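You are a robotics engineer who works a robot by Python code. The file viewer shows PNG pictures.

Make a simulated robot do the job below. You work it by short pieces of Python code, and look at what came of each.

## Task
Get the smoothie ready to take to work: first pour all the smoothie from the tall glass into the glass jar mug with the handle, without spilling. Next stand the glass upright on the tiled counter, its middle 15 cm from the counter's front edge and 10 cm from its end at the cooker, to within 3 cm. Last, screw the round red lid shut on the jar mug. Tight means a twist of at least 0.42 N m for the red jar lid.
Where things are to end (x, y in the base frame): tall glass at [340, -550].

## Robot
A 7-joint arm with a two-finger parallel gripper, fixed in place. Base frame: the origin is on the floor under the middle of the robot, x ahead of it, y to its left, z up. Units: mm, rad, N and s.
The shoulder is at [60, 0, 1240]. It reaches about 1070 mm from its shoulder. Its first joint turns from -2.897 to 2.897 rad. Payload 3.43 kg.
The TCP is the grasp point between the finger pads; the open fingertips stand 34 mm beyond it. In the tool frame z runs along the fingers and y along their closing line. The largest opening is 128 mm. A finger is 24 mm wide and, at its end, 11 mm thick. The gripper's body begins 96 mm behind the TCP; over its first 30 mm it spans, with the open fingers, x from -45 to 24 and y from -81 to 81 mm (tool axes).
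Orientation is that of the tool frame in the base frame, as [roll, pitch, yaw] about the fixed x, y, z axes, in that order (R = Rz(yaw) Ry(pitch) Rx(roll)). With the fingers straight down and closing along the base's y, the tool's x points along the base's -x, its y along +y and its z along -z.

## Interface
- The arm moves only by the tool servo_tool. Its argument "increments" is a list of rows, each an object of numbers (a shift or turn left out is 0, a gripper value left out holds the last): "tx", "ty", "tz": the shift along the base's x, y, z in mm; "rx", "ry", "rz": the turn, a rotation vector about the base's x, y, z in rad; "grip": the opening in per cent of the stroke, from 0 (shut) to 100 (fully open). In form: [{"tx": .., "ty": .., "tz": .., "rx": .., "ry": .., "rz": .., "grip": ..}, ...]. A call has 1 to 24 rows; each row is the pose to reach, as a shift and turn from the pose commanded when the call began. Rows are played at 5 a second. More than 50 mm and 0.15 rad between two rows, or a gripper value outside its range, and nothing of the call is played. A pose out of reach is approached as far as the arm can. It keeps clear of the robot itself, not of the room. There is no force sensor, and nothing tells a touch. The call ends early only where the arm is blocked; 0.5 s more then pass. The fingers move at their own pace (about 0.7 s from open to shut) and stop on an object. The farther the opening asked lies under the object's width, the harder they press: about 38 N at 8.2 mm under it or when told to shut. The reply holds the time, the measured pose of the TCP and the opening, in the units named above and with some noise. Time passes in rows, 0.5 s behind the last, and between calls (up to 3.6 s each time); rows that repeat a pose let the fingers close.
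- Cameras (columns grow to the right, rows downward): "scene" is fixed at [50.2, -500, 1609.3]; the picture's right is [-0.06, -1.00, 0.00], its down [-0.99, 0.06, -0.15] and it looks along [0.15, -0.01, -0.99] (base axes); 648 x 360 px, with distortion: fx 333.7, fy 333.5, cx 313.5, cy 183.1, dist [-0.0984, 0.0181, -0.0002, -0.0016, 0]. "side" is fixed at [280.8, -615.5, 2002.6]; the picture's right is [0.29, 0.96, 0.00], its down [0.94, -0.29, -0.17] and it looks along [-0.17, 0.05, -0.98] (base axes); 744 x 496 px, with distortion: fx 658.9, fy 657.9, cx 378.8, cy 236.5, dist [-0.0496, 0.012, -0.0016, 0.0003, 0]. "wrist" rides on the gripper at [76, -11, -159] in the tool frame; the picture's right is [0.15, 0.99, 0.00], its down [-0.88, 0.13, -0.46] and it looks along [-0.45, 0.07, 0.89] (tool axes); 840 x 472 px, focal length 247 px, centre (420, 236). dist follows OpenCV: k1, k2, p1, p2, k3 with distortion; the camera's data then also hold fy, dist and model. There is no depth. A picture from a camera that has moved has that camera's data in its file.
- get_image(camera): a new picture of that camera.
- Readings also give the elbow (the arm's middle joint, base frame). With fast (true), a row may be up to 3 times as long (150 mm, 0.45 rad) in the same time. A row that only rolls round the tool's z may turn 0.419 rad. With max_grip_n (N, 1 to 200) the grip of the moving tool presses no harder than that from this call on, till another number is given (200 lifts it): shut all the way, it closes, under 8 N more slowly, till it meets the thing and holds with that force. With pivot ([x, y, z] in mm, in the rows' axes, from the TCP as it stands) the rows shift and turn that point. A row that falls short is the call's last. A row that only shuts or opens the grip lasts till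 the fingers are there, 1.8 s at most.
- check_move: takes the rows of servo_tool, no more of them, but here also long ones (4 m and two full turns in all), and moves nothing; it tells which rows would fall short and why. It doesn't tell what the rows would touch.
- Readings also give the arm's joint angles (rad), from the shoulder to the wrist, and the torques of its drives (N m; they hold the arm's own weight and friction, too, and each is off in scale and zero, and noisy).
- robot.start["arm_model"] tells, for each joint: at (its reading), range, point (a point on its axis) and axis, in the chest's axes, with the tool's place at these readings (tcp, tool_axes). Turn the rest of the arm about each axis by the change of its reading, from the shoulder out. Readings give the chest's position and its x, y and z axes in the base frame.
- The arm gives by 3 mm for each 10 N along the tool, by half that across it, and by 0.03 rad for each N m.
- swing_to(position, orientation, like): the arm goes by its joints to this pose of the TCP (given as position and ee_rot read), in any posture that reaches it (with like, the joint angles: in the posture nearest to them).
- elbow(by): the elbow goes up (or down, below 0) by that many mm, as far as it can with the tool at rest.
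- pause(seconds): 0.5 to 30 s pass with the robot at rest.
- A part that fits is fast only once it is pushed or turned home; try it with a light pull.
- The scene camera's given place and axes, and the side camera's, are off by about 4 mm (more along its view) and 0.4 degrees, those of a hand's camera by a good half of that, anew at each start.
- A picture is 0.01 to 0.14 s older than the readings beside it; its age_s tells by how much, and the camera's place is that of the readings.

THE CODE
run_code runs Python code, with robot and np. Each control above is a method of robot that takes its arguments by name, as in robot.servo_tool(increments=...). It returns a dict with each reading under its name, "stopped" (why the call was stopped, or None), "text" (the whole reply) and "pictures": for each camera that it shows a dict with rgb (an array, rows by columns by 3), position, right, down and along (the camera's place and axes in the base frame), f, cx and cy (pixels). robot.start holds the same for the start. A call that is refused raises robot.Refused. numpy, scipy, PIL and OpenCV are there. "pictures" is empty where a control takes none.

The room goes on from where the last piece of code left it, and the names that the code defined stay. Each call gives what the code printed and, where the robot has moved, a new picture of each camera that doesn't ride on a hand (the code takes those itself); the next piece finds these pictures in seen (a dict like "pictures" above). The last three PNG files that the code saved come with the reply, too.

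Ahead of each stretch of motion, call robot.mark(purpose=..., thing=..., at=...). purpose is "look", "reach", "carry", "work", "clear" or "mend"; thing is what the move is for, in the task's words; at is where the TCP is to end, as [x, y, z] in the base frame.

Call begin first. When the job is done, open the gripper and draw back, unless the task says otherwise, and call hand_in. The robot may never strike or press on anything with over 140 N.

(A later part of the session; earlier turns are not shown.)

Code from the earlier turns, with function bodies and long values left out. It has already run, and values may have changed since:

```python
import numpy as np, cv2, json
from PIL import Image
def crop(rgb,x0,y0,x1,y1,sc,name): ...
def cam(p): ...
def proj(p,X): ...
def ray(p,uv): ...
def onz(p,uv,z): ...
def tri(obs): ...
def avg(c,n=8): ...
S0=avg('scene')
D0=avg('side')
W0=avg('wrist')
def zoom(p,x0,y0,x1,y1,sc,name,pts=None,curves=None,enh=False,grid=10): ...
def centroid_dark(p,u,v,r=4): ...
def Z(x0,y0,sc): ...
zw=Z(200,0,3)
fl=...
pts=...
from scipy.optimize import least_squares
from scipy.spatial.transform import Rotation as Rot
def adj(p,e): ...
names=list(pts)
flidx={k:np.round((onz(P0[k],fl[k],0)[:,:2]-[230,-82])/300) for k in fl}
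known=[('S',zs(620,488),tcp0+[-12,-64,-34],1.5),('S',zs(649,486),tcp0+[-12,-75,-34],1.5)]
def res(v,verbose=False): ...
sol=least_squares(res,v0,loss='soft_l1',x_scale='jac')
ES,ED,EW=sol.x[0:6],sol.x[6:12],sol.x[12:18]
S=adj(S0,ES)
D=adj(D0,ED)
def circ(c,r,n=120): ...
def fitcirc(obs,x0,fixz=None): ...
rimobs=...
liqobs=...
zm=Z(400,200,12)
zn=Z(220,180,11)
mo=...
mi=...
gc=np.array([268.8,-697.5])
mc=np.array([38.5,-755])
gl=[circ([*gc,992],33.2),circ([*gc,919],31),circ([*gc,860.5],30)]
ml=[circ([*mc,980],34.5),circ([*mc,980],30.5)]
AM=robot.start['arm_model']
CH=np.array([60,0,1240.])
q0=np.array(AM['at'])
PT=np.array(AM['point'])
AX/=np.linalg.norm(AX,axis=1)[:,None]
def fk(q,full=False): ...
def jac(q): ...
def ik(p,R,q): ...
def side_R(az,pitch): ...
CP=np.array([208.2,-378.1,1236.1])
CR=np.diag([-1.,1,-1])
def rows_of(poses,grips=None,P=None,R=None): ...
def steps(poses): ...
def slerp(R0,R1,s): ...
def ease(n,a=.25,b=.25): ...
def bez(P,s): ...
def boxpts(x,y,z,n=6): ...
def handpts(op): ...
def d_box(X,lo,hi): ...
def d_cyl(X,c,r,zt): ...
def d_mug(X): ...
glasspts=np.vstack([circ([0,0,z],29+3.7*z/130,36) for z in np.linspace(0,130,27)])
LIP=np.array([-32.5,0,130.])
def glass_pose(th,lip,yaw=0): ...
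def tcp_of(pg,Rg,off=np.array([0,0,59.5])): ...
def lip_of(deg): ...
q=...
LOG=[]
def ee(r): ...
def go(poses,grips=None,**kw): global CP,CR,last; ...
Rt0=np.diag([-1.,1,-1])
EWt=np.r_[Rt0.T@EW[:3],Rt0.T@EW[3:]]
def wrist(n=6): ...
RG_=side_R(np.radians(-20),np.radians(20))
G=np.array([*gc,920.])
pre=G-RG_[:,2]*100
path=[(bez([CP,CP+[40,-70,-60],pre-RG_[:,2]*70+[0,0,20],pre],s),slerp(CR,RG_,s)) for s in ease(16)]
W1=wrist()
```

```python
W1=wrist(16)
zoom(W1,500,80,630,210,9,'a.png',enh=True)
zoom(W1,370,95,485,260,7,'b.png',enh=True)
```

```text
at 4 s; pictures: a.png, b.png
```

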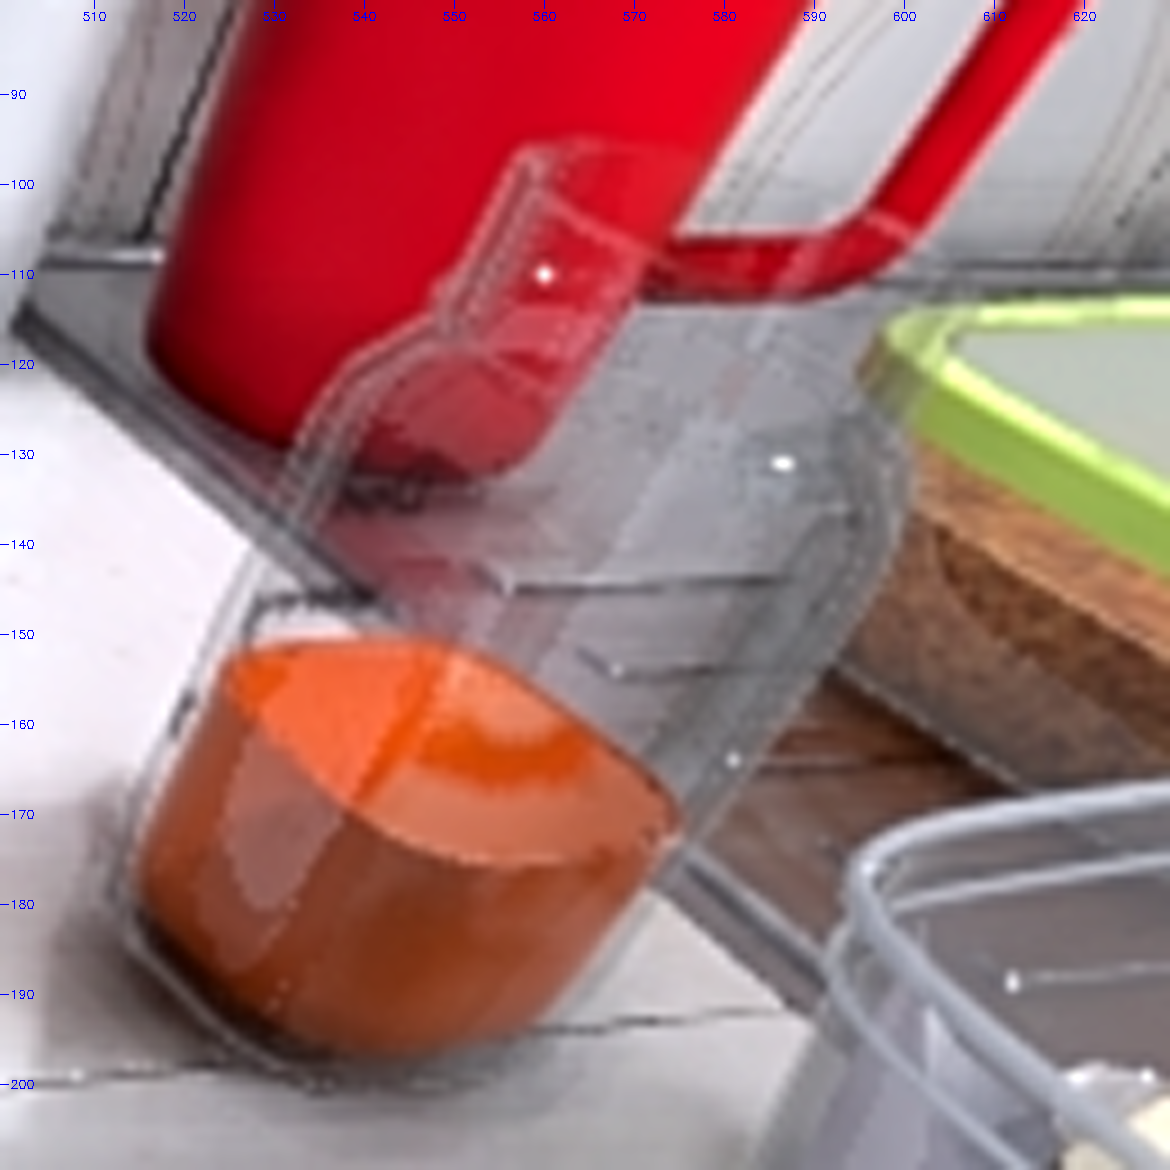

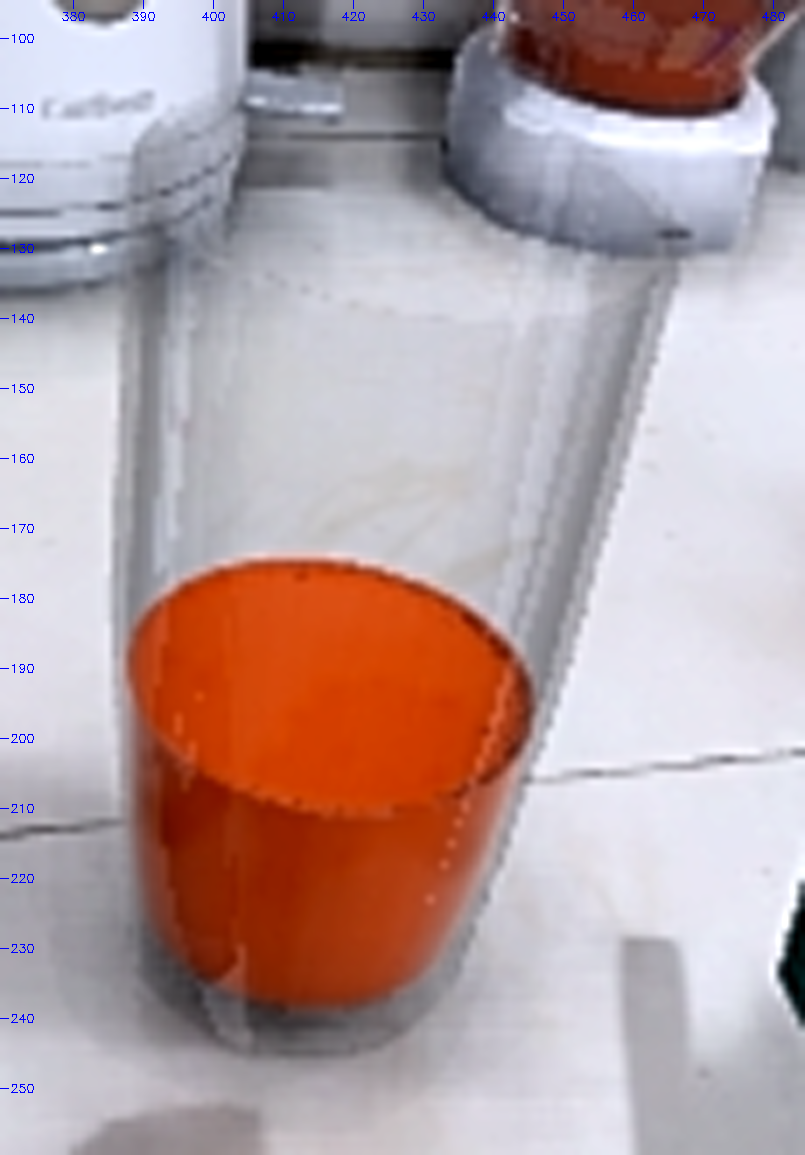

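```python
S1r=avg('scene');D1r=avg('side')
S1=adj(S1r,ES);D1=adj(D1r,ED)
p1=np.array(last['position']);R1=ee(last);h=last['opening']/2
tips=np.array([[x,s*y,34] for s in(1,-1) for x in(12,-12) for y in(h,h+11)])@R1.T+p1
i1=zoom(S1,340,70,400,155,10,'t.png',pts=proj(S1,tips))
i2=zoom(D1,350,310,400,415,8,'t.png',pts=proj(D1,tips))
Image.fromarray(np.hstack([i1[:840],i2])).save('a.png')
XS={n:x for n,x in zip(names,sol.x[24:].reshape(-1,3))}
cp=[XS[n] for n in names if n.startswith('c_')]
print(proj(W1,cp).round(1))
i1=zoom(W1,250,170,370,250,7,'t.png',pts=np.vstack([proj(W1,cp),proj(W1,tips)]))
i2=zoom(W1,470,190,550,270,7,'t.png',pts=np.vstack([proj(W1,cp),proj(W1,tips)]))
Image.fromarray(np.hstack([i1,i2])).save('b.png')
_=zoom(W1,700,280,840,472,6,'c.png',pts=proj(W1,cp))
```

```text
[[157.1 988.7]
 [851.9 421.7]
 [752.4 334.4]
 [587.5 192.4]
 [263.8 225. ]]
at 4 s; pictures: t.png, b.png, c.png
```

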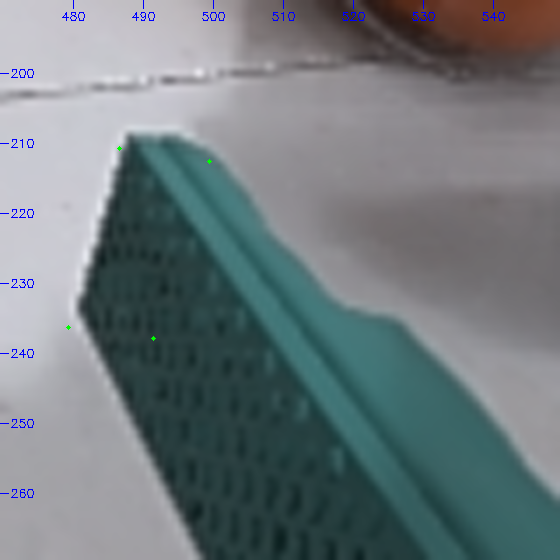

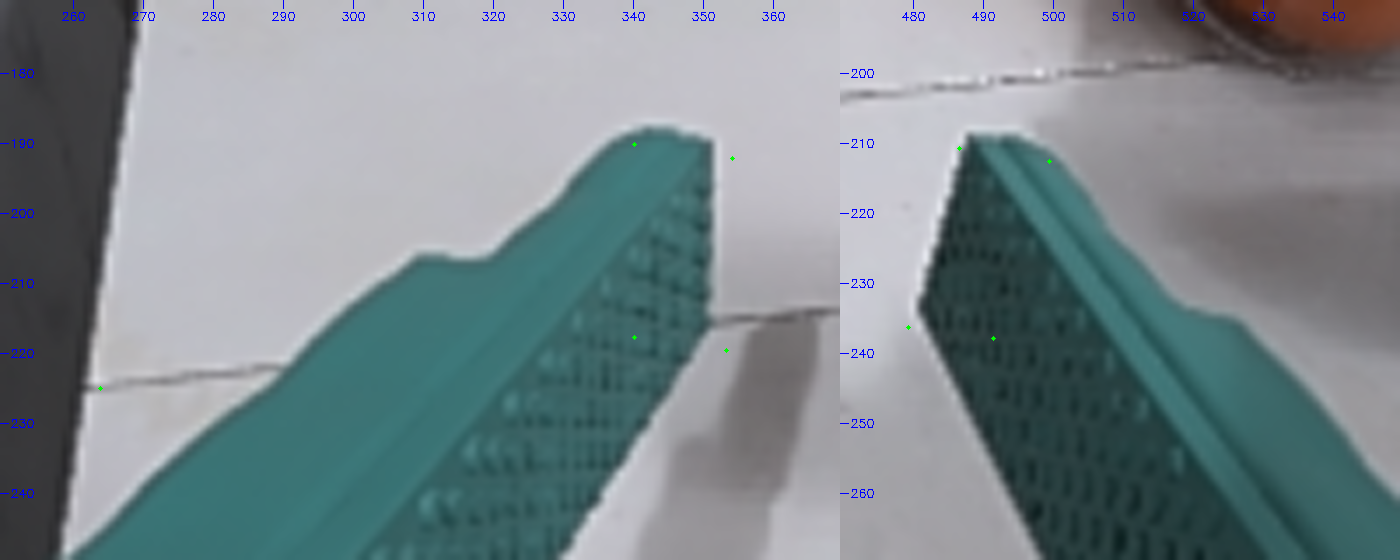

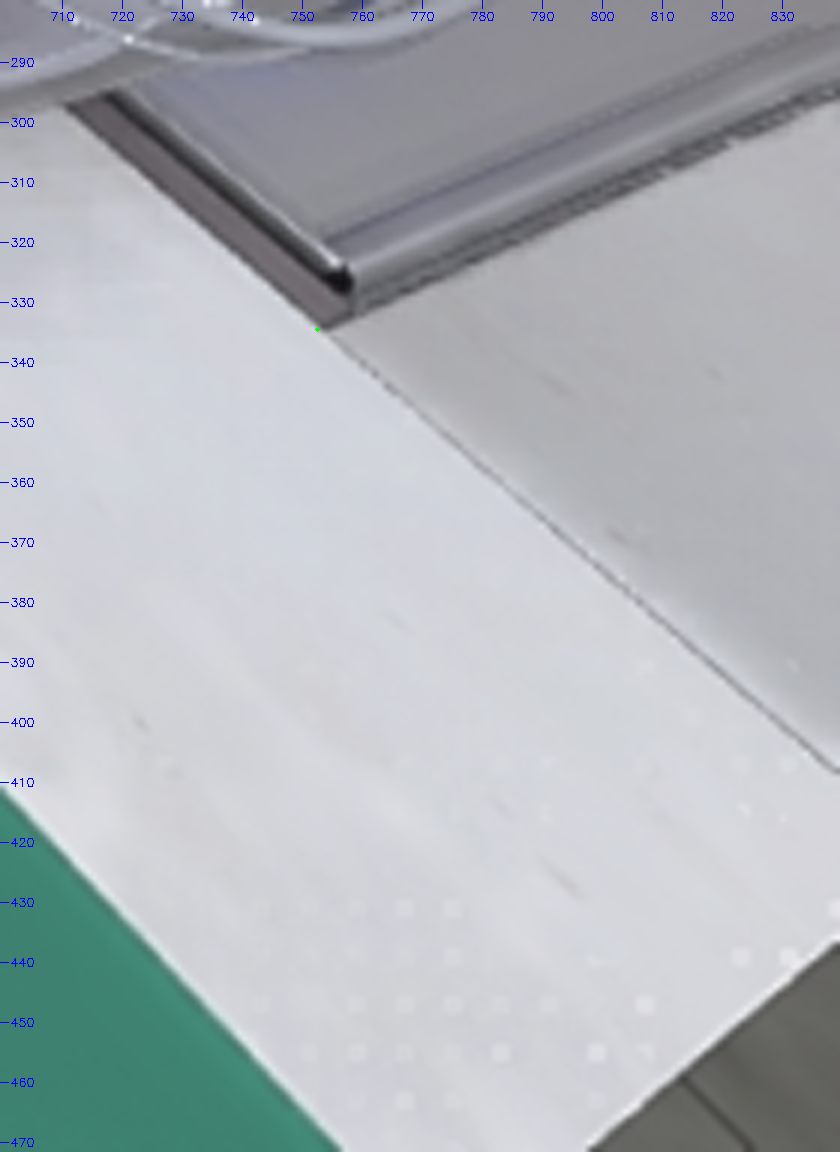

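View /workdir/runs/start0/a.png

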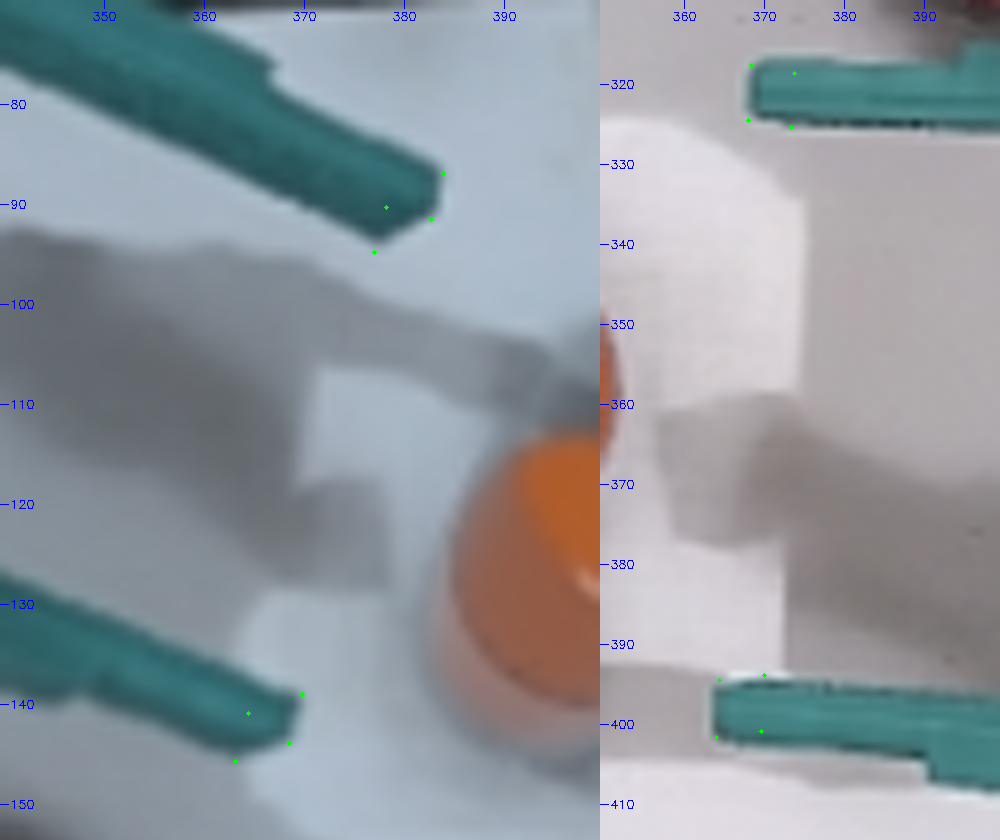

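```python
W1raw=W1['raw'];Rt1=W1['Rt']
VIEWS={'S':S0,'D':D0,'W':W0,'W1':W1raw};VR={'W':Rt0,'W1':Rt1}
pts['c_sink']['W1']=(753.6,334.3);pts['c_seamcook']['W1']=(261.3,225.0)
TIPW=[('W',(-1,12),zw(418,565),128.3),('W',(-1,-12),zw(419,643),128.3),('W',(1,12),zw(899,633),128.3),('W',(1,-12),zw(877,706),128.3),
      ('W1',(-1,12),(351.3,189.7),109.1),('W1',(-1,-12),(351,215.8),109.1),('W1',(1,12),(487.8,208.8),109.1),('W1',(1,-12),(480.7,233.5),109.1)]
def tool_of(p,Rt):  # TCP pose that belongs to a wrist picture
    R,C,K,d=cam(p);Rtool=R.T@RCT;return C-Rtool@CCT,Rtool
RCT=cam(W0)[0]@Rt0;CCT=Rt0.T@(W0['position']-np.array([208.4,-378.1,1236.0]));print(CCT,RCT.round(4))
print(tool_of(W1raw,Rt1)[0])
tipobs=[('S',(377.6,93.6),(-12,-1,0)),('S',(382.9,91.0),(12,-1,0)),('S',(369.6,139.2),(12,1,0)),('D',(368.0,324.0),(12,1,0)),('D',(363.7,394.9),(12,-1,0))]
def views(v):
    Q={'S':adj(S0,v[0:6]),'D':adj(D0,v[6:12])}
    for i,k in enumerate(VR):
        e=v[NP+6*i:NP+6*i+6];Q[k]=adj(VIEWS[k],np.r_[VR[k]@v[12:15],VR[k]@v[15:18]]+e)
    return Q
NP=27
def res2(v,verbose=False):
    g=v[18:22];zc,zb,dg,dw,dl=v[22:27];X=v[NP+6*len(VR):].reshape(-1,3);Q=views(v);r=[]
    for k,e,sp,sr in (('S',v[0:6],3.,.005),('D',v[6:12],3.,.005)):
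        al=np.array(VIEWS[k]['along']);ea=e[:3]@al
        r+=list((e[:3]-al*ea)/sp)+[ea/(sp*1.7)]+list(e[3:]/sr)
    r+=list(v[12:15]/1.7)+list(v[15:18]/.003)+[dg/1,dw/.7,dl/.7]
    for i in range(len(VR)):
        e=v[NP+6*i:NP+6*i+6];r+=list(e[:3]/.5)+list(e[3:]/.0015)
    cs,sn=np.cos(g[3]),np.sin(g[3])
    for k in fl:
        Gd=flidx[k]*g[2];Gd=np.c_[g[0]+cs*Gd[:,0]-sn*Gd[:,1],g[1]+sn*Gd[:,0]+cs*Gd[:,1],np.zeros(len(Gd))]
        r+=list((proj(Q[k],Gd)-np.array(fl[k])).ravel()/.35)
    for n,x in zip(names,X):
        for k,uv in pts[n].items():
            d=proj(Q[k],x)[0]-uv;r+=list(d/(.2 if n=='hole' else .4))
            if verbose and n[0] in 'ch':print(n,k,d.round(2),x.round(1))
        if n.startswith('c_'):r.append((x[2]-zc)/.5)
        if n.startswith('b_'):r.append((x[2]-zb)/.5)
    for k,uv,x,sg in known: r+=list((proj(Q[k],x)[0]-uv)/sg)
    for k,(sy,x),uv,op in TIPW:
        pp,RR=tool_of(VIEWS[k],VR[k]);qv=adj(VIEWS[k],np.r_[VR[k]@v[12:15],VR[k]@v[15:18]])
        d=proj(qv,pp+RR@[np.sign(x)*(12+dw),sy*(op/2+dg),34+dl])[0]-uv;r+=list(d/.6)
        if verbose:print('tipw',d.round(2))
    pp,RR=tool_of(W1raw,Rt1)
    for k,uv,(x,sy,_) in tipobs:
        d=proj(Q[k],pp+RR@[np.sign(x)*(12+dw),sy*(109.1/2+dg),34+dl])[0]-uv;r+=list(d/.5)
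        if verbose:print('tip',k,d.round(2))
    return np.array(r)
v0=np.r_[sol.x[:12],EWt,sol.x[18:24],0,0,0,np.zeros(12),sol.x[24:]]
sol2=least_squares(res2,v0,loss='soft_l1',x_scale='jac');res2(sol2.x,True);print(sol2.x[:39].round(4))
print(np.sqrt(np.diag(np.linalg.inv(sol2.jac.T@sol2.jac)))[18:27].round(2))
ES,ED,EWt=sol2.x[0:6],sol2.x[6:12],sol2.x[12:18];Q=views(sol2.x);S,D,W,W1=Q['S'],Q['D'],Q['W'],Q['W1']
```

```text
[  76.8  -10.9 -160.6] [[ 1.453e-01  9.894e-01  6.000e-04]
 [-8.799e-01  1.295e-01 -4.572e-01]
 [-4.524e-01  6.590e-02  8.894e-01]]
[ 299.45283455 -610.08807437  954.84844306]
hole S [-0.01  0.01] [ 190.7 -550.9  877.6]
hole D [0.02 0.03] [ 190.7 -550.9  877.6]
hole W [-0.02 -0.03] [ 190.7 -550.9  877.6]
c_corner D [ 0.16 -0.25] [ 434.5 -401.5  860.5]
c_corner W [-0.57  0.28] [ 434.5 -401.5  860.5]
c_seamfront S [-0.07  0.02] [ -57.  -401.9  860.6]
c_seamfront D [-0.06  0.03] [ -57.  -401.9  860.6]
c_sink S [-0.22  0.08] [ -58.4 -481.4  860.7]
c_sink D [-0.22  0.02] [ -58.4 -481.4  860.7]
c_sink W1 [-0.06  0.09] [ -58.4 -481.4  860.7]
c_seamsink S [-0.02 -0.02] [ -56.4 -732.5  860.6]
c_seamsink D [-0.02 -0.02] [ -56.4 -732.5  860.6]
c_seamcook S [-0.07 -0.26] [ 435.5 -732.3  860.6]
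c_seamcook W [ 0.11 -0.01] [ 435.5 -732.3  860.6]
c_seamcook D [-0.    0.06] [ 435.5 -732.3  860.6]
c_seamcook W1 [ 0.12 -0.07] [ 435.5 -732.3  860.6]
tipw [ 0.16 -0.01]
tipw [-0.13  0.39]
tipw [-0.08 -0.17]
tipw [-0.31 -0.26]
tipw [0.16 0.02]
tipw [-0.1   0.15]
tipw [0.11 0.1 ]
tipw [ 0.17 -0.19]
tip S [0.08 0.42]
tip S [ 0.13 -0.11]
tip S [ 0.29 -0.01]
tip D [-0.14 -0.17]
tip D [0.29 0.15]
[-1.7276000e+00  4.7880000e-01  4.1020000e+00  3.4000000e-03
 -5.0000000e-03  3.3000000e-03  3.8440000e-01  3.4224000e+00
  2.3364000e+00 -8.2000000e-03 -1.4000000e-03  3.0000000e-04
 -2.4181000e+00  6.5860000e-01  3.7948000e+00 -1.0000000e-03
  4.1000000e-03 -2.0000000e-04  2.3146150e+02 -8.3683700e+01
  2.9977990e+02 -2.0000000e-04  8.6059450e+02  1.0820452e+03
  9.0380000e-01 -7.2670000e-01 -5.3380000e-01 -9.0000000e-04
 -6.2600000e-02  6.4900000e-02 -0.0000000e+00  6.0000000e-04
  2.0000000e-04 -1.1390000e-01 -6.4200000e-02 -1.2290000e-01
 -2.0000000e-04 -3.0000000e-04 -6.0000000e-04]
[2.05 2.45 0.49 0.   1.2  2.13 0.33 0.2  0.72]
at 4 s; pictures: none, as the robot has not moved
```

```python
def fitc(obs,x0,rs=None):
    # obs: (view, pixels, index of radius); v = x,y,z,r0,r1..
    def f(v):
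        r=[]
        for p,uv,j in obs:
            c=proj(p,circ(v[:3],v[3+j],720));uv=np.array(uv,float);ce=c.mean(0)
            for u in uv:
                dd=np.linalg.norm(c-u,axis=1);i=dd.argmin();t=c[(i+1)%720]-c[i-1];n=np.array([t[1],-t[0]])/np.linalg.norm(t)
                r.append((u-c[i])@n)
        return np.array(r)
    s=least_squares(f,x0,loss='soft_l1',f_scale=.5,diff_step=1e-4);return s.x.round(1),s.fun.round(1)
zq=Z(500,80,9);zg=Z(370,95,7)
mo_w=[zq(*q) for q in [(520,152),(580,139),(650,148),(550,202),(600,228),(650,248),(870,212),(905,235)]]
print(fitc([(S,mo[0][1][:3]+mo[0][1][5:6]+mo[0][1][8:],0),(D,mo[1][1][:6],0),(S,mi[0][1],1),(D,mi[1][1][:6],1),(W1,mo_w[:3],0),(W1,mo_w[3:],1)],[38.5,-755,992,34,30]))
rw=[zg(*q) for q in [(130,185),(165,125),(300,292),(370,310),(450,318),(680,262),(650,205),(610,170)]]
print(fitc([(S,rimobs[0][1],0),(D,rimobs[1][1],0),(W,rimobs[2][1],0),(W1,rw,0)],[269,-697,992,33]))
lw=[zg(*q) for q in [(130,660),(190,582),(300,558),(430,592),(533,710),(480,785),(370,812),(220,768)]]
print(fitc([(S,liqobs[0][1],0),(D,liqobs[1][1],0),(W,liqobs[2][1],0),(W1,lw,0)],[269,-697,920,31]))
```

```text
(array([  39.7, -753.6,  990.2,   35.4,   30.9]), array([-1.1, -0.4,  0.1,  2.7, -0.3, -0.8,  0.2,  0.7,  0.2, -0.6, -0.2,
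       -0. ,  0.1,  0.5,  0.4, -0.2, -0.1,  0. ,  0.3,  0.3, -0.3, -0.6,
       -0.9,  0.7,  0.1,  0.3, -0.2,  0.6,  1.1, -0.5,  0.2]))
(array([ 269.9, -696.8,  991.9,   32.9]), array([ 1. ,  0.4,  0.5,  0.5,  0.3,  1.5, -0.3, -0.4, -0.4, -0.2, -0.3,
        0.1, -0.2, -1. , -1.5, -0. , -0.1,  0.1,  0.3, -0.3, -0.4, -0.4,
        0.3, -1. ,  0.8,  0.8,  0.9,  1.4, -0.9,  1. ,  0.9]))
(array([ 269.8, -697.3,  919.3,   30.9]), array([-0.6, -0.8, -0.4, -0.6, -0. ,  0.7, -0.2, -0.3,  0.1, -0. , -0.5,
        0. ,  0.3, -0.5, -0.3, -0.6,  0.3,  0.3,  0. , -0.7, -0.2,  0.2,
       -0. ,  0.5,  0.5,  0.3, -0. ,  0.6, -0.1,  0. ,  0.1,  1.5]))
at 4 s; pictures: none, as the robot has not moved
```

```python
mc=np.array([39.8,-753.0]);MZ=991.;gc=np.array([269.8,-697.1])
ml=[circ([*mc,MZ],34),circ([*mc,MZ],30.7)];ml2=[circ([*mc,MZ-20],34,50)]
i1=zoom(S,415,205,475,265,10,'a.png',curves=[proj(S,c) for c in ml+ml2],enh=True)
i2=zoom(D,225,200,285,260,10,'a.png',curves=[proj(D,c) for c in ml+ml2],enh=True)
i3=zoom(W1,540,85,620,145,10,'a.png',curves=[proj(W1,c) for c in ml+ml2],enh=True)
Image.fromarray(np.hstack([i1,i2,i3])).save('a.png')
gl=[circ([*gc,992],32.9),circ([*gc,919.3],30.9),circ([*gc,919.3],32.5),circ([*gc,860.6],27.5)]
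_=zoom(W1,370,95,485,260,7,'b.png',enh=True,curves=[proj(W1,c) for c in gl])
```

```text
at 4 s; pictures: a.png, b.png
```

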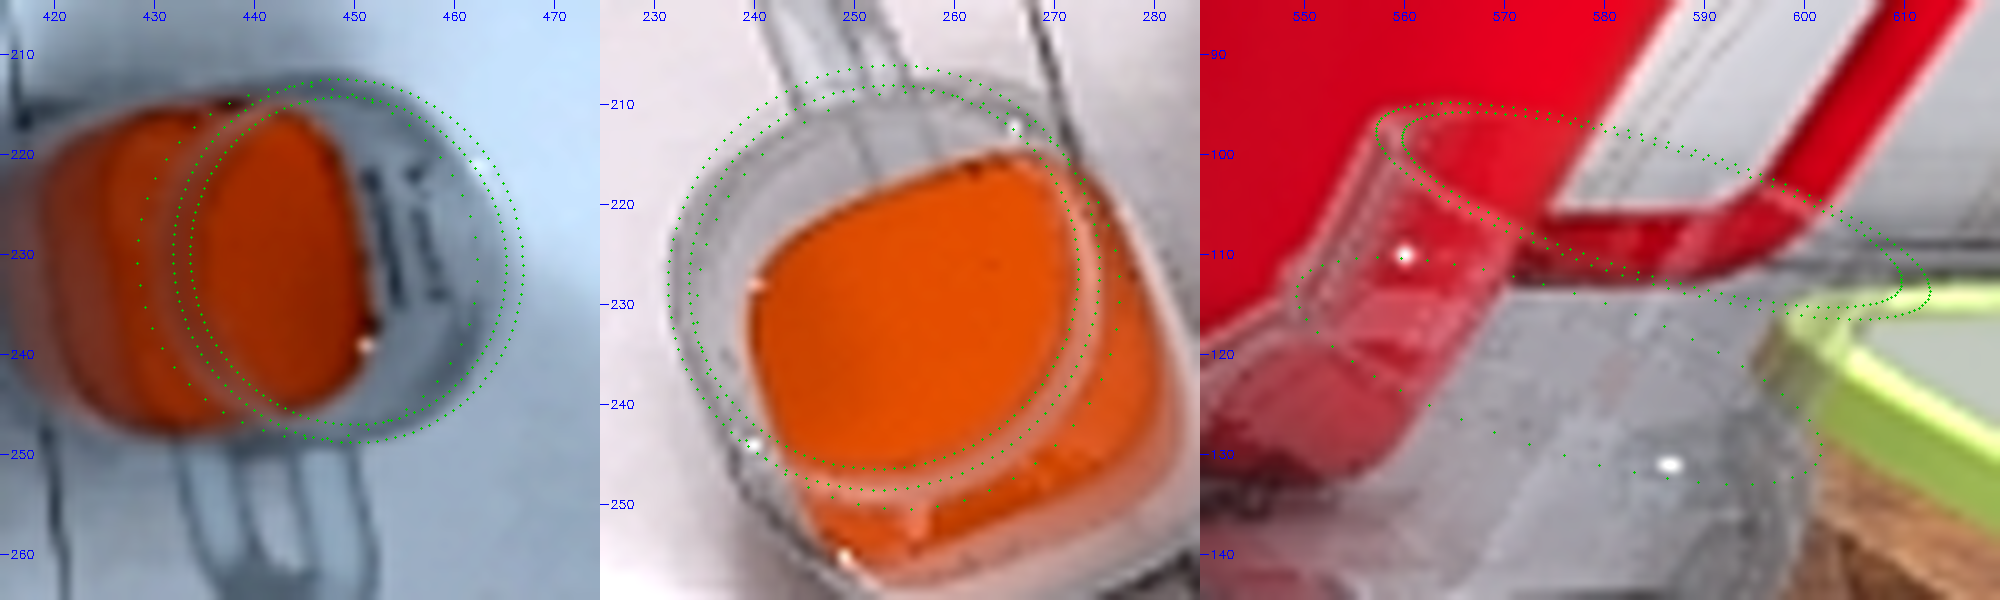

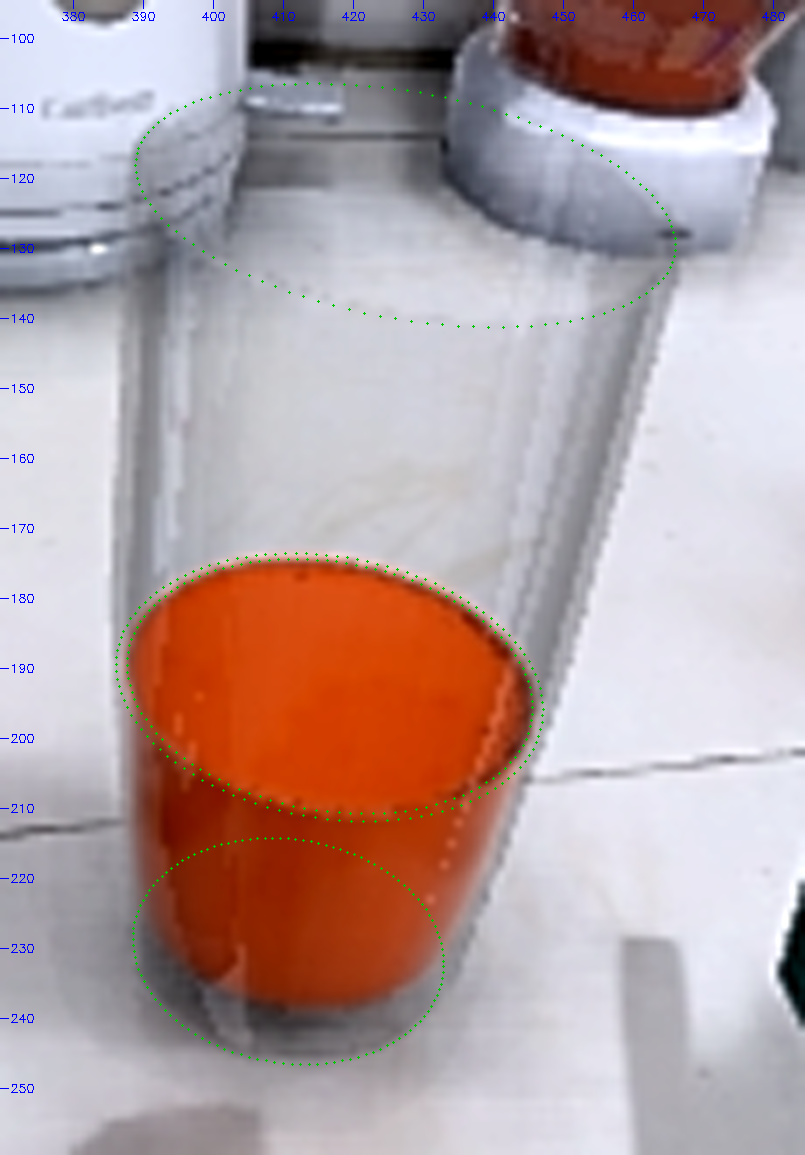

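```python
G=np.array([*gc,921.])+[0.7,0,0]
robot.mark(purpose='reach',thing='tall glass',at=G.round(1).tolist())
ss=ease(6,.35,.5)
path=[(CP+(G-CP)*s,RG_) for s in ss]+[(G,RG_)]
gr=[85,83,80,76,72,68,0]
print(steps(path))
r=go(path,gr,max_grip_n=28)
W2=wrist()
_=zoom(W2,200,0,840,330,2,'a.png',curves=[proj(W2,c) for c in gl+ml],grid=40)
```

```text
(array([ 6.7, 21.5, 26.7, 24.6, 14.6,  4.7,  0. ]), array([0., 0., 0., 0., 0., 0., 0.]))
t 7.2 stopped None pos [269.8, -697.0, 920.9] err [-0.7  0.1 -0.1] roterr [-0.0009  0.0013 -0.0016] open 63.5
 q [1.648, 1.67, -2.274, 1.695, 0.515, -1.595, -0.794] tau [-1.27, 22.87, 9.55, -3.43, -1.03, -0.37, 0.2] elbow [60.2, -435.7, 1257.9]
at 7 s; pictures: scene, side, a.png
```

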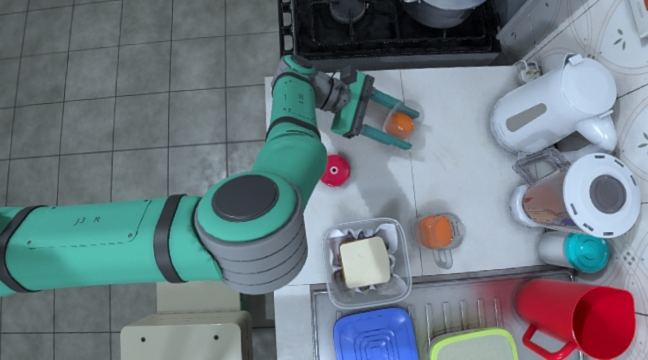

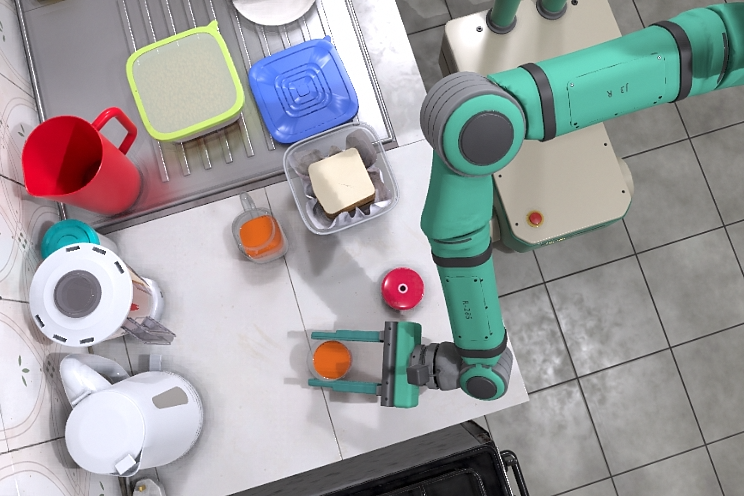

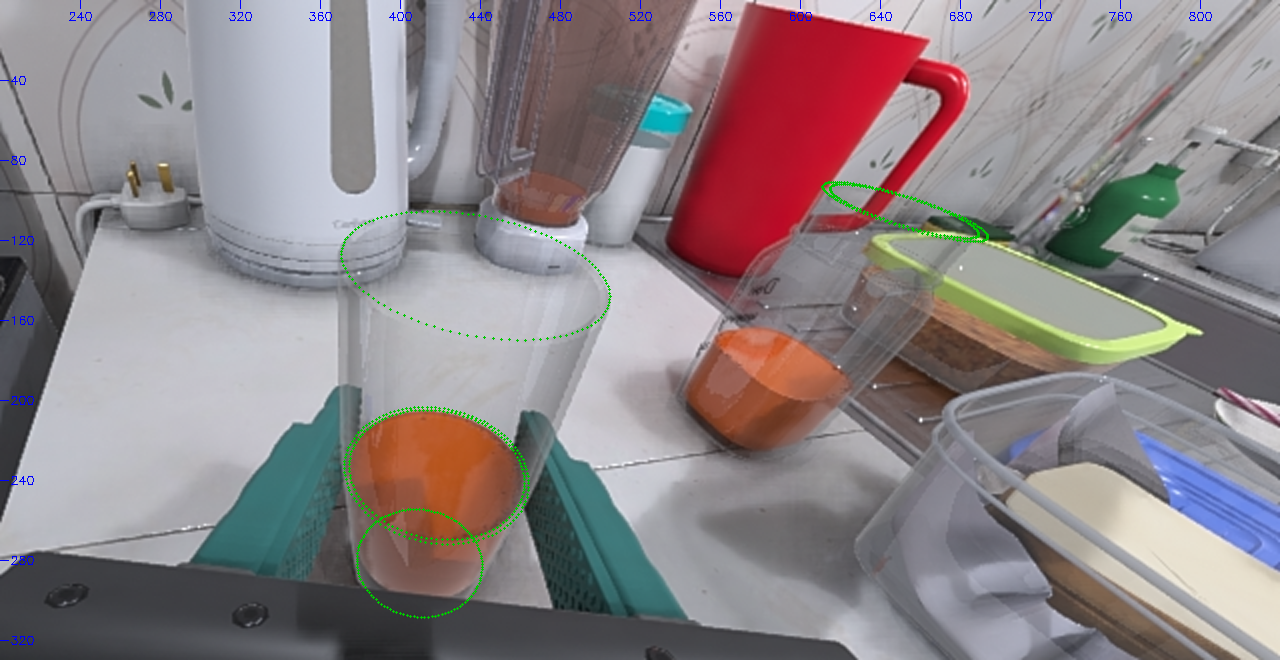

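```python
W2=wrist(16)
ml=[circ([40.3,-752.7,990.5],33.3),circ([40.3,-752.7,990.5],30.5)]
i1=zoom(W2,590,75,710,150,8,'a.png',enh=True);i2=zoom(W2,590,75,710,150,8,'a.png',enh=True,curves=[proj(W2,c) for c in ml])
Image.fromarray(np.vstack([i1,i2])).save('a.png')
i1=zoom(W2,355,90,520,190,6,'b.png',enh=True);i2=zoom(W2,355,90,520,190,6,'b.png',enh=True,curves=[proj(W2,c) for c in gl])
Image.fromarray(np.vstack([i1,i2])).save('b.png')
# tilt at which the smoothie reaches the lip
zz=np.linspace(10,131.5,244);rin=np.interp(zz,[10,16,25,40,59,90,131.5],[19,24.5,27.5,29.5,30.9,31.8,31.3])
xs=np.linspace(-33,33,133)
Ar=2*np.sqrt(np.clip(rin[:,None]**2-xs[None]**2,0,None))*.5*.5
V0=Ar[zz<58.7].sum();print('ml',V0/1e3)
for deg in range(56,96,3):
    th=np.radians(deg);hgt=zz[:,None]*np.cos(th)+xs[None]*np.sin(th);print(deg,round(Ar[hgt<131.5*np.cos(th)-31.3*np.sin(th)].sum()/1e3),end=' | ')
```

```text
ml 120.37243764095314
56 203 | 59 187 | 62 168 | 65 147 | 68 124 | 71 100 | 74 78 | 77 56 | 80 37 | 83 20 | 86 7 | 89 1 | 92 0 | 95 0 |
at 7 s; pictures: a.png, b.png
```

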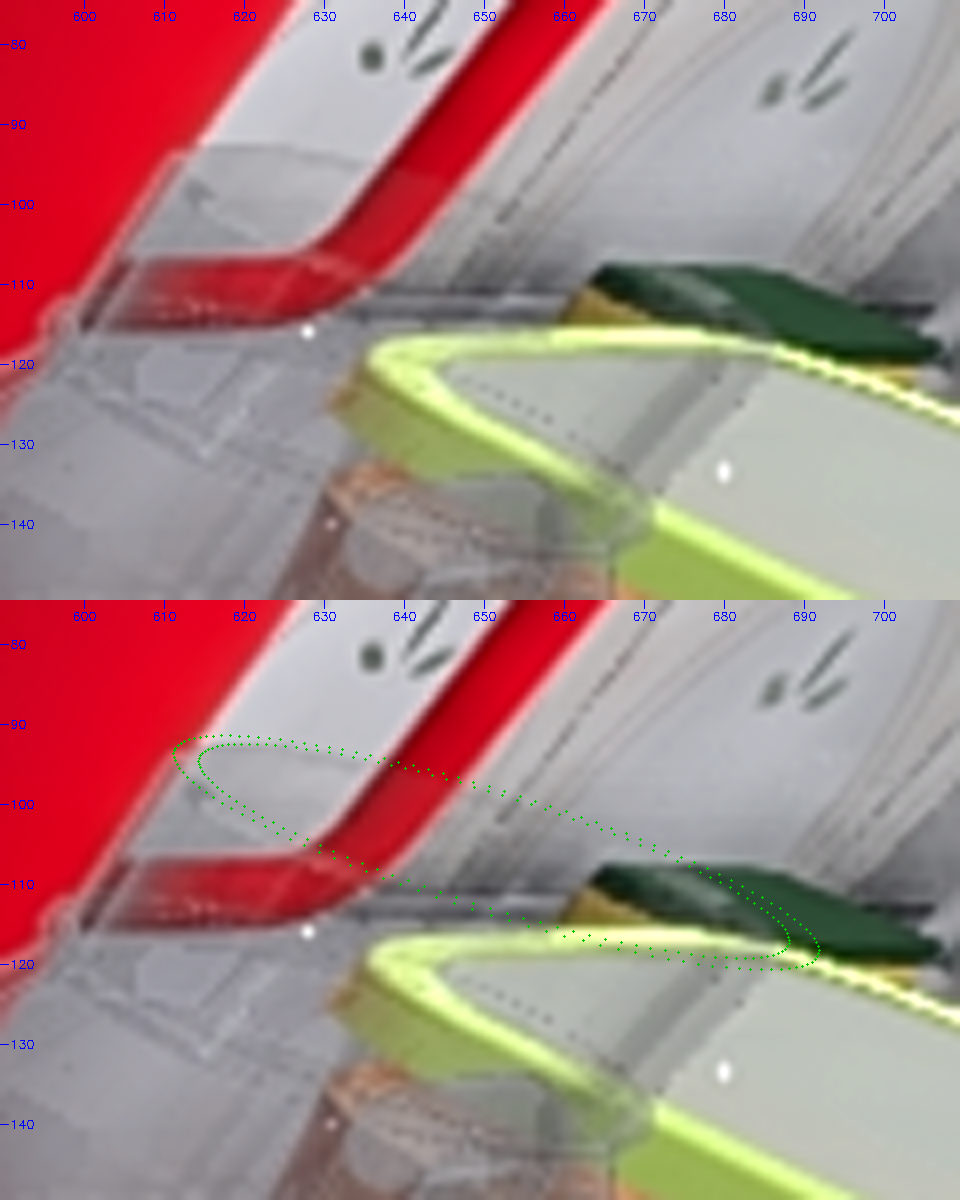

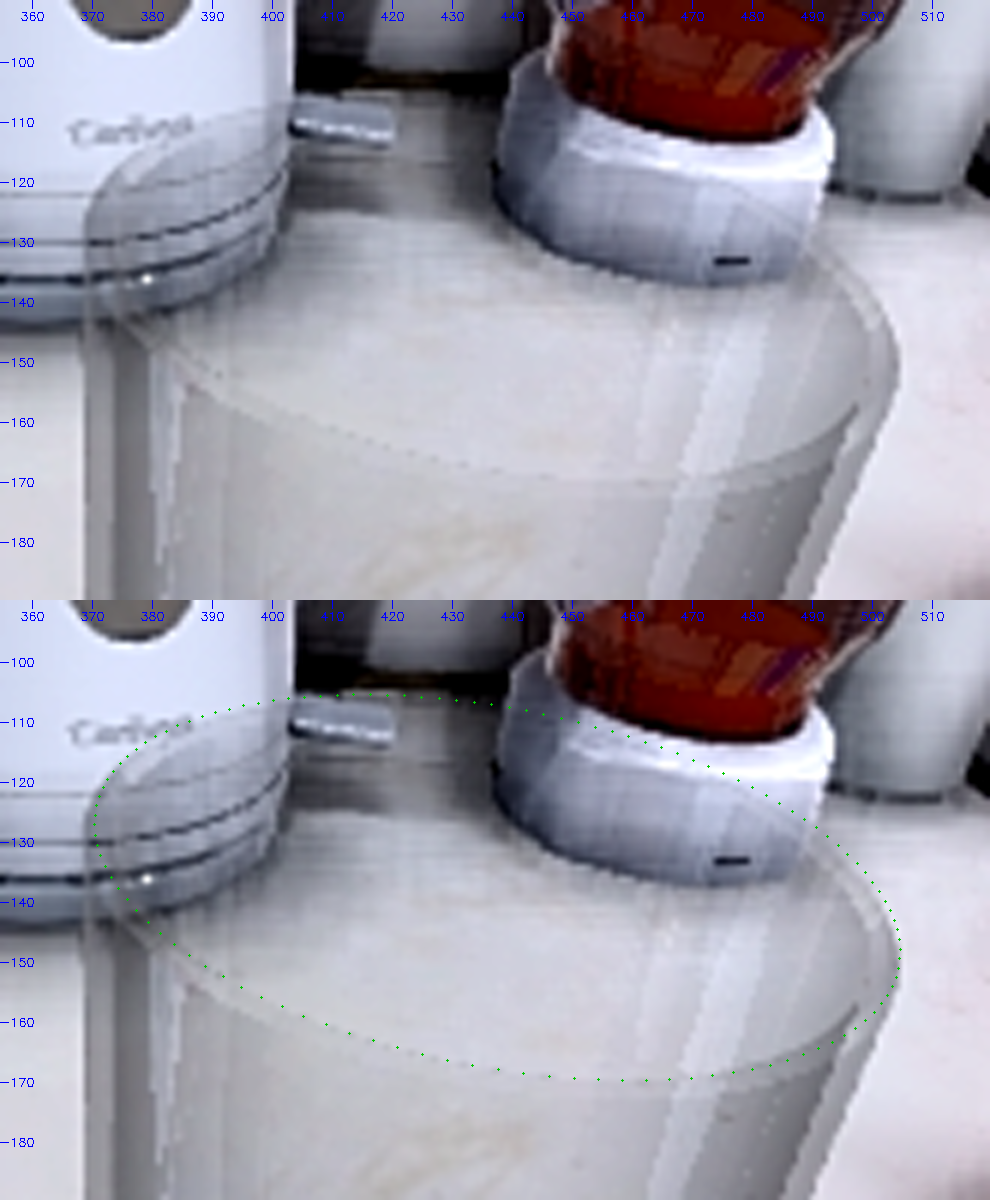

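```python
mc=np.array([41.3,-752.6]);MZ=990.
def d_mug(X): return min(d_cyl(X,mc,34,MZ),d_box(X,[4,-790,860],[78,-716,968]))
LIP=np.array([-33.2,0,130.7]);OFF=G-np.array([*gc,860.6])-[0.7,0,0]
glasspts=np.vstack([circ([0,0,z],np.interp(z,[0,25,60,131],[27,31,32.8,33.3]),48) for z in np.linspace(0,131,45)])
def lip_of(deg):
    dx=np.interp(deg,[50,56,66,80,95,125],[22,18,14,12,10,6]);h=np.interp(deg,[50,56,66,80,95,125],[32,27,20,15,13,15])
    return np.array([mc[0]+dx,mc[1],MZ+h])
def pour_pose(deg):
    pg,Rg=glass_pose(np.radians(deg),lip_of(deg));return pg+Rg@OFF,Rg@RG_
def clear(p,R):
    Rg=R@RG_.T;H={k:v@R.T+p for k,v in handpts(64).items()};H['glass']=(glasspts-OFF)@Rg.T+p
    return {k:(round(d_mug(v)),round(d_box(v,[-110,-690,860],[75,-505,948]))) for k,v in H.items()},round(H['glass'][:,2].min()-860.6)
pe,Re=pour_pose(56)
n=16;ss=ease(n,.3,.4)
path=[]
for s in ss:
    u=np.clip((s-.15)/.85,0,1);deg=56*(u*u*(3-2*u)*.5+.5*u**1.5)
    path.append((bez([CP,CP+[0,0,75],pe+[55,10,5],pe],s),Rot.from_rotvec([0,-np.radians(deg),0]).as_matrix()@RG_))
print(steps(path))
q=np.array(last['joint angles'])
for p,R in path+[pour_pose(d) for d in (62,68,75,85,95,110,125)]:
    q=ik(p,R,q);print(p.round(),q.round(2),*clear(p,R))
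print(robot.check_move(increments=rows_of(path+[pour_pose(d) for d in (62,68,75,85,95,110,125)]))['text'])
```

```text
(array([ 2.7,  6. , 10.8, 14.7, 16.4, 16.5, 16.9, 17.4, 17.8, 18. , 16.9,
       14.1, 10.2,  6.4,  3.4,  1.8]), array([0.   , 0.   , 0.   , 0.002, 0.042, 0.08 , 0.107, 0.125, 0.134,
       0.136, 0.124, 0.097, 0.065, 0.037, 0.019, 0.009]))
[ 270. -697.  924.] [ 1.65  1.67 -2.27  1.7   0.52 -1.6  -0.8 ] {'fing': (138, 143), 'body': (190, 150), 'cam': (262, 233), 'wrist': (260, 196), 'glass': (160, 163)} 3
[ 270. -697.  930.] [ 1.65  1.68 -2.27  1.71  0.52 -1.6  -0.8 ] {'fing': (138, 143), 'body': (190, 151), 'cam': (263, 234), 'wrist': (261, 197), 'glass': (160, 162)} 9
[ 269. -698.  940.] [ 1.66  1.7  -2.26  1.72  0.53 -1.6  -0.81] {'fing': (136, 141), 'body': (190, 150), 'cam': (264, 237), 'wrist': (263, 197), 'glass': (158, 161)} 19
[ 264. -701.  954.] [ 1.68  1.73 -2.25  1.74  0.54 -1.59 -0.82] {'fing': (132, 138), 'body': (188, 148), 'cam': (263, 238), 'wrist': (263, 194), 'glass': (154, 157)} 33
[ 256. -705.  968.] [ 1.71  1.75 -2.22  1.77  0.54 -1.56 -0.8 ] {'fing': (124, 132), 'body': (180, 141), 'cam': (257, 234), 'wrist': (256, 188), 'glass': (146, 150)} 46
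[ 246. -710.  979.] [ 1.77  1.77 -2.19  1.8   0.53 -1.52 -0.77] {'fing': (114, 125), 'body': (169, 132), 'cam': (245, 226), 'wrist': (245, 179), 'glass': (135, 142)} 55
[ 233. -717.  988.] [ 1.84  1.78 -2.15  1.83  0.51 -1.46 -0.71] {'fing': (102, 114), 'body': (155, 121), 'cam': (230, 213), 'wrist': (231, 168), 'glass': (123, 132)} 63
[ 219. -724.  995.] [ 1.92  1.78 -2.11  1.85  0.48 -1.38 -0.65] {'fing': (90, 103), 'body': (138, 108), 'cam': (213, 199), 'wrist': (214, 155), 'glass': (105, 122)} 69
[ 203. -731. 1001.] [ 2.    1.77 -2.07  1.87  0.45 -1.3  -0.59] {'fing': (77, 91), 'body': (121, 94), 'cam': (195, 183), 'wrist': (197, 140), 'glass': (86, 111)} 74
[ 187. -737. 1004.] [ 2.08  1.75 -2.03  1.89  0.41 -1.2  -0.52] {'fing': (63, 80), 'body': (105, 79), 'cam': (174, 167), 'wrist': (179, 126), 'glass': (66, 99)} 78
[ 171. -743. 1006.] [ 2.16  1.73 -2.    1.9   0.37 -1.12 -0.46] {'fing': (50, 69), 'body': (92, 65), 'cam': (156, 154), 'wrist': (163, 112), 'glass': (48, 89)} 82
[ 157. -747. 1006.] [ 2.22  1.7  -1.97  1.9   0.34 -1.04 -0.42] {'fing': (38, 58), 'body': (83, 54), 'cam': (142, 144), 'wrist': (151, 101), 'glass': (33, 81)} 85
[ 148. -750. 1006.] [ 2.26  1.68 -1.95  1.9   0.32 -0.99 -0.39] {'fing': (30, 51), 'body': (78, 46), 'cam': (134, 138), 'wrist': (144, 93), 'glass': (24, 76)} 87
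[ 141. -752. 1006.] [ 2.28  1.67 -1.95  1.89  0.3  -0.96 -0.38] {'fing': (25, 46), 'body': (76, 41), 'cam': (129, 135), 'wrist': (140, 88), 'glass': (18, 72)} 88
[ 138. -752. 1005.] [ 2.29  1.66 -1.94  1.89  0.3  -0.95 -0.37] {'fing': (22, 44), 'body': (74, 39), 'cam': (127, 133), 'wrist': (139, 86), 'glass': (15, 71)} 88
[ 136. -753. 1005.] [ 2.3   1.66 -1.94  1.89  0.29 -0.94 -0.37] {'fing': (21, 43), 'body': (72, 38), 'cam': (125, 133), 'wrist': (138, 84), 'glass': (14, 70)} 88
[ 135. -753. 1009.] [ 2.34  1.62 -1.9   1.9   0.27 -0.89 -0.32] {'fing': (22, 42), 'body': (71, 38), 'cam': (121, 129), 'wrist': (135, 84), 'glass': (12, 70)} 96
[ 133. -753. 1014.] [ 2.38  1.58 -1.87  1.9   0.25 -0.83 -0.28] {'fing': (24, 43), 'body': (70, 37), 'cam': (118, 126), 'wrist': (132, 84), 'glass': (10, 71)} 105
[ 131. -753. 1021.] [ 2.42  1.53 -1.83  1.9   0.23 -0.77 -0.23] {'fing': (28, 45), 'body': (70, 39), 'cam': (114, 122), 'wrist': (130, 85), 'glass': (11, 72)} 118
[ 126. -753. 1031.] [ 2.48  1.46 -1.77  1.9   0.21 -0.68 -0.17] {'fing': (33, 50), 'body': (70, 40), 'cam': (109, 115), 'wrist': (128, 85), 'glass': (12, 74)} 137
[ 118. -753. 1042.] [ 2.53  1.38 -1.72  1.89  0.2  -0.59 -0.11] {'fing': (37, 55), 'body': (70, 41), 'cam': (106, 100), 'wrist': (126, 75), 'glass': (13, 75)} 142
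[ 104. -753. 1059.] [ 2.59  1.26 -1.63  1.88  0.19 -0.46 -0.02] {'fing': (40, 66), 'body': (70, 42), 'cam': (98, 79), 'wrist': (123, 64), 'glass': (14, 75)} 143
[  86. -753. 1073.] [ 2.64  1.13 -1.56  1.85  0.21 -0.33  0.06] {'fing': (46, 76), 'body': (71, 42), 'cam': (88, 55), 'wrist': (119, 52), 'glass': (15, 75)} 144
every row is in reach
at 7 s; pictures: scene, side
```

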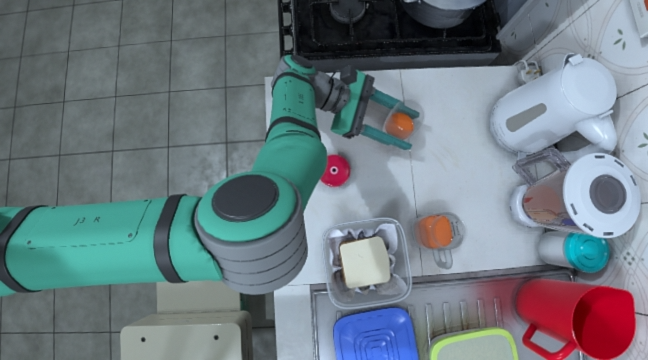

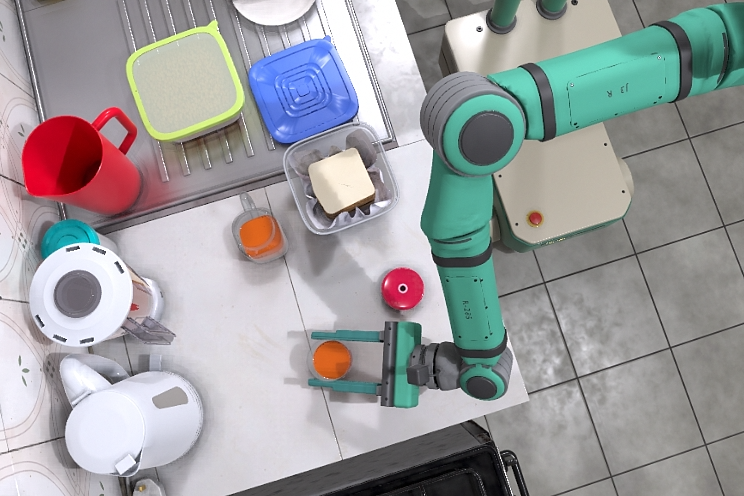

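```python
robot.mark(purpose='carry',thing='tall glass',at=pe.round(1).tolist())
r=go(path)
W3=wrist(10);S3=adj(avg('scene'),ES);D3=adj(avg('side'),ED)
ml=[circ([*mc,MZ],32.8),circ([*mc,MZ],30.3)]
def glass_curves():
    Rg=CR@RG_.T;return [(circ([0,0,130.7],33.2)-OFF)@Rg.T+CP]
cv=ml+glass_curves()
_=zoom(W3,250,0,700,330,3,'a.png',curves=[proj(W3,c) for c in cv],grid=40)
i1=zoom(S3,400,160,500,280,7,'b.png',curves=[proj(S3,c) for c in cv],enh=True)
i2=zoom(D3,215,190,315,310,7,'b.png',curves=[proj(D3,c) for c in cv],enh=True)
Image.fromarray(np.hstack([i1,i2])).save('b.png')
```

```text
t 10.8 stopped None pos [137.1, -753.4, 1006.1] err [ 1.  -0.8  0.9] roterr [-0.0023  0.0036  0.0014] open 63.5
 q [2.306, 1.639, -1.922, 1.894, 0.295, -0.949, -0.394] tau [0.02, 22.73, 14.38, -2.21, -1.6, -0.25, 0.23] elbow [-202.9, -348.2, 1257.0]
at 11 s; pictures: scene, side, a.png, b.png
```

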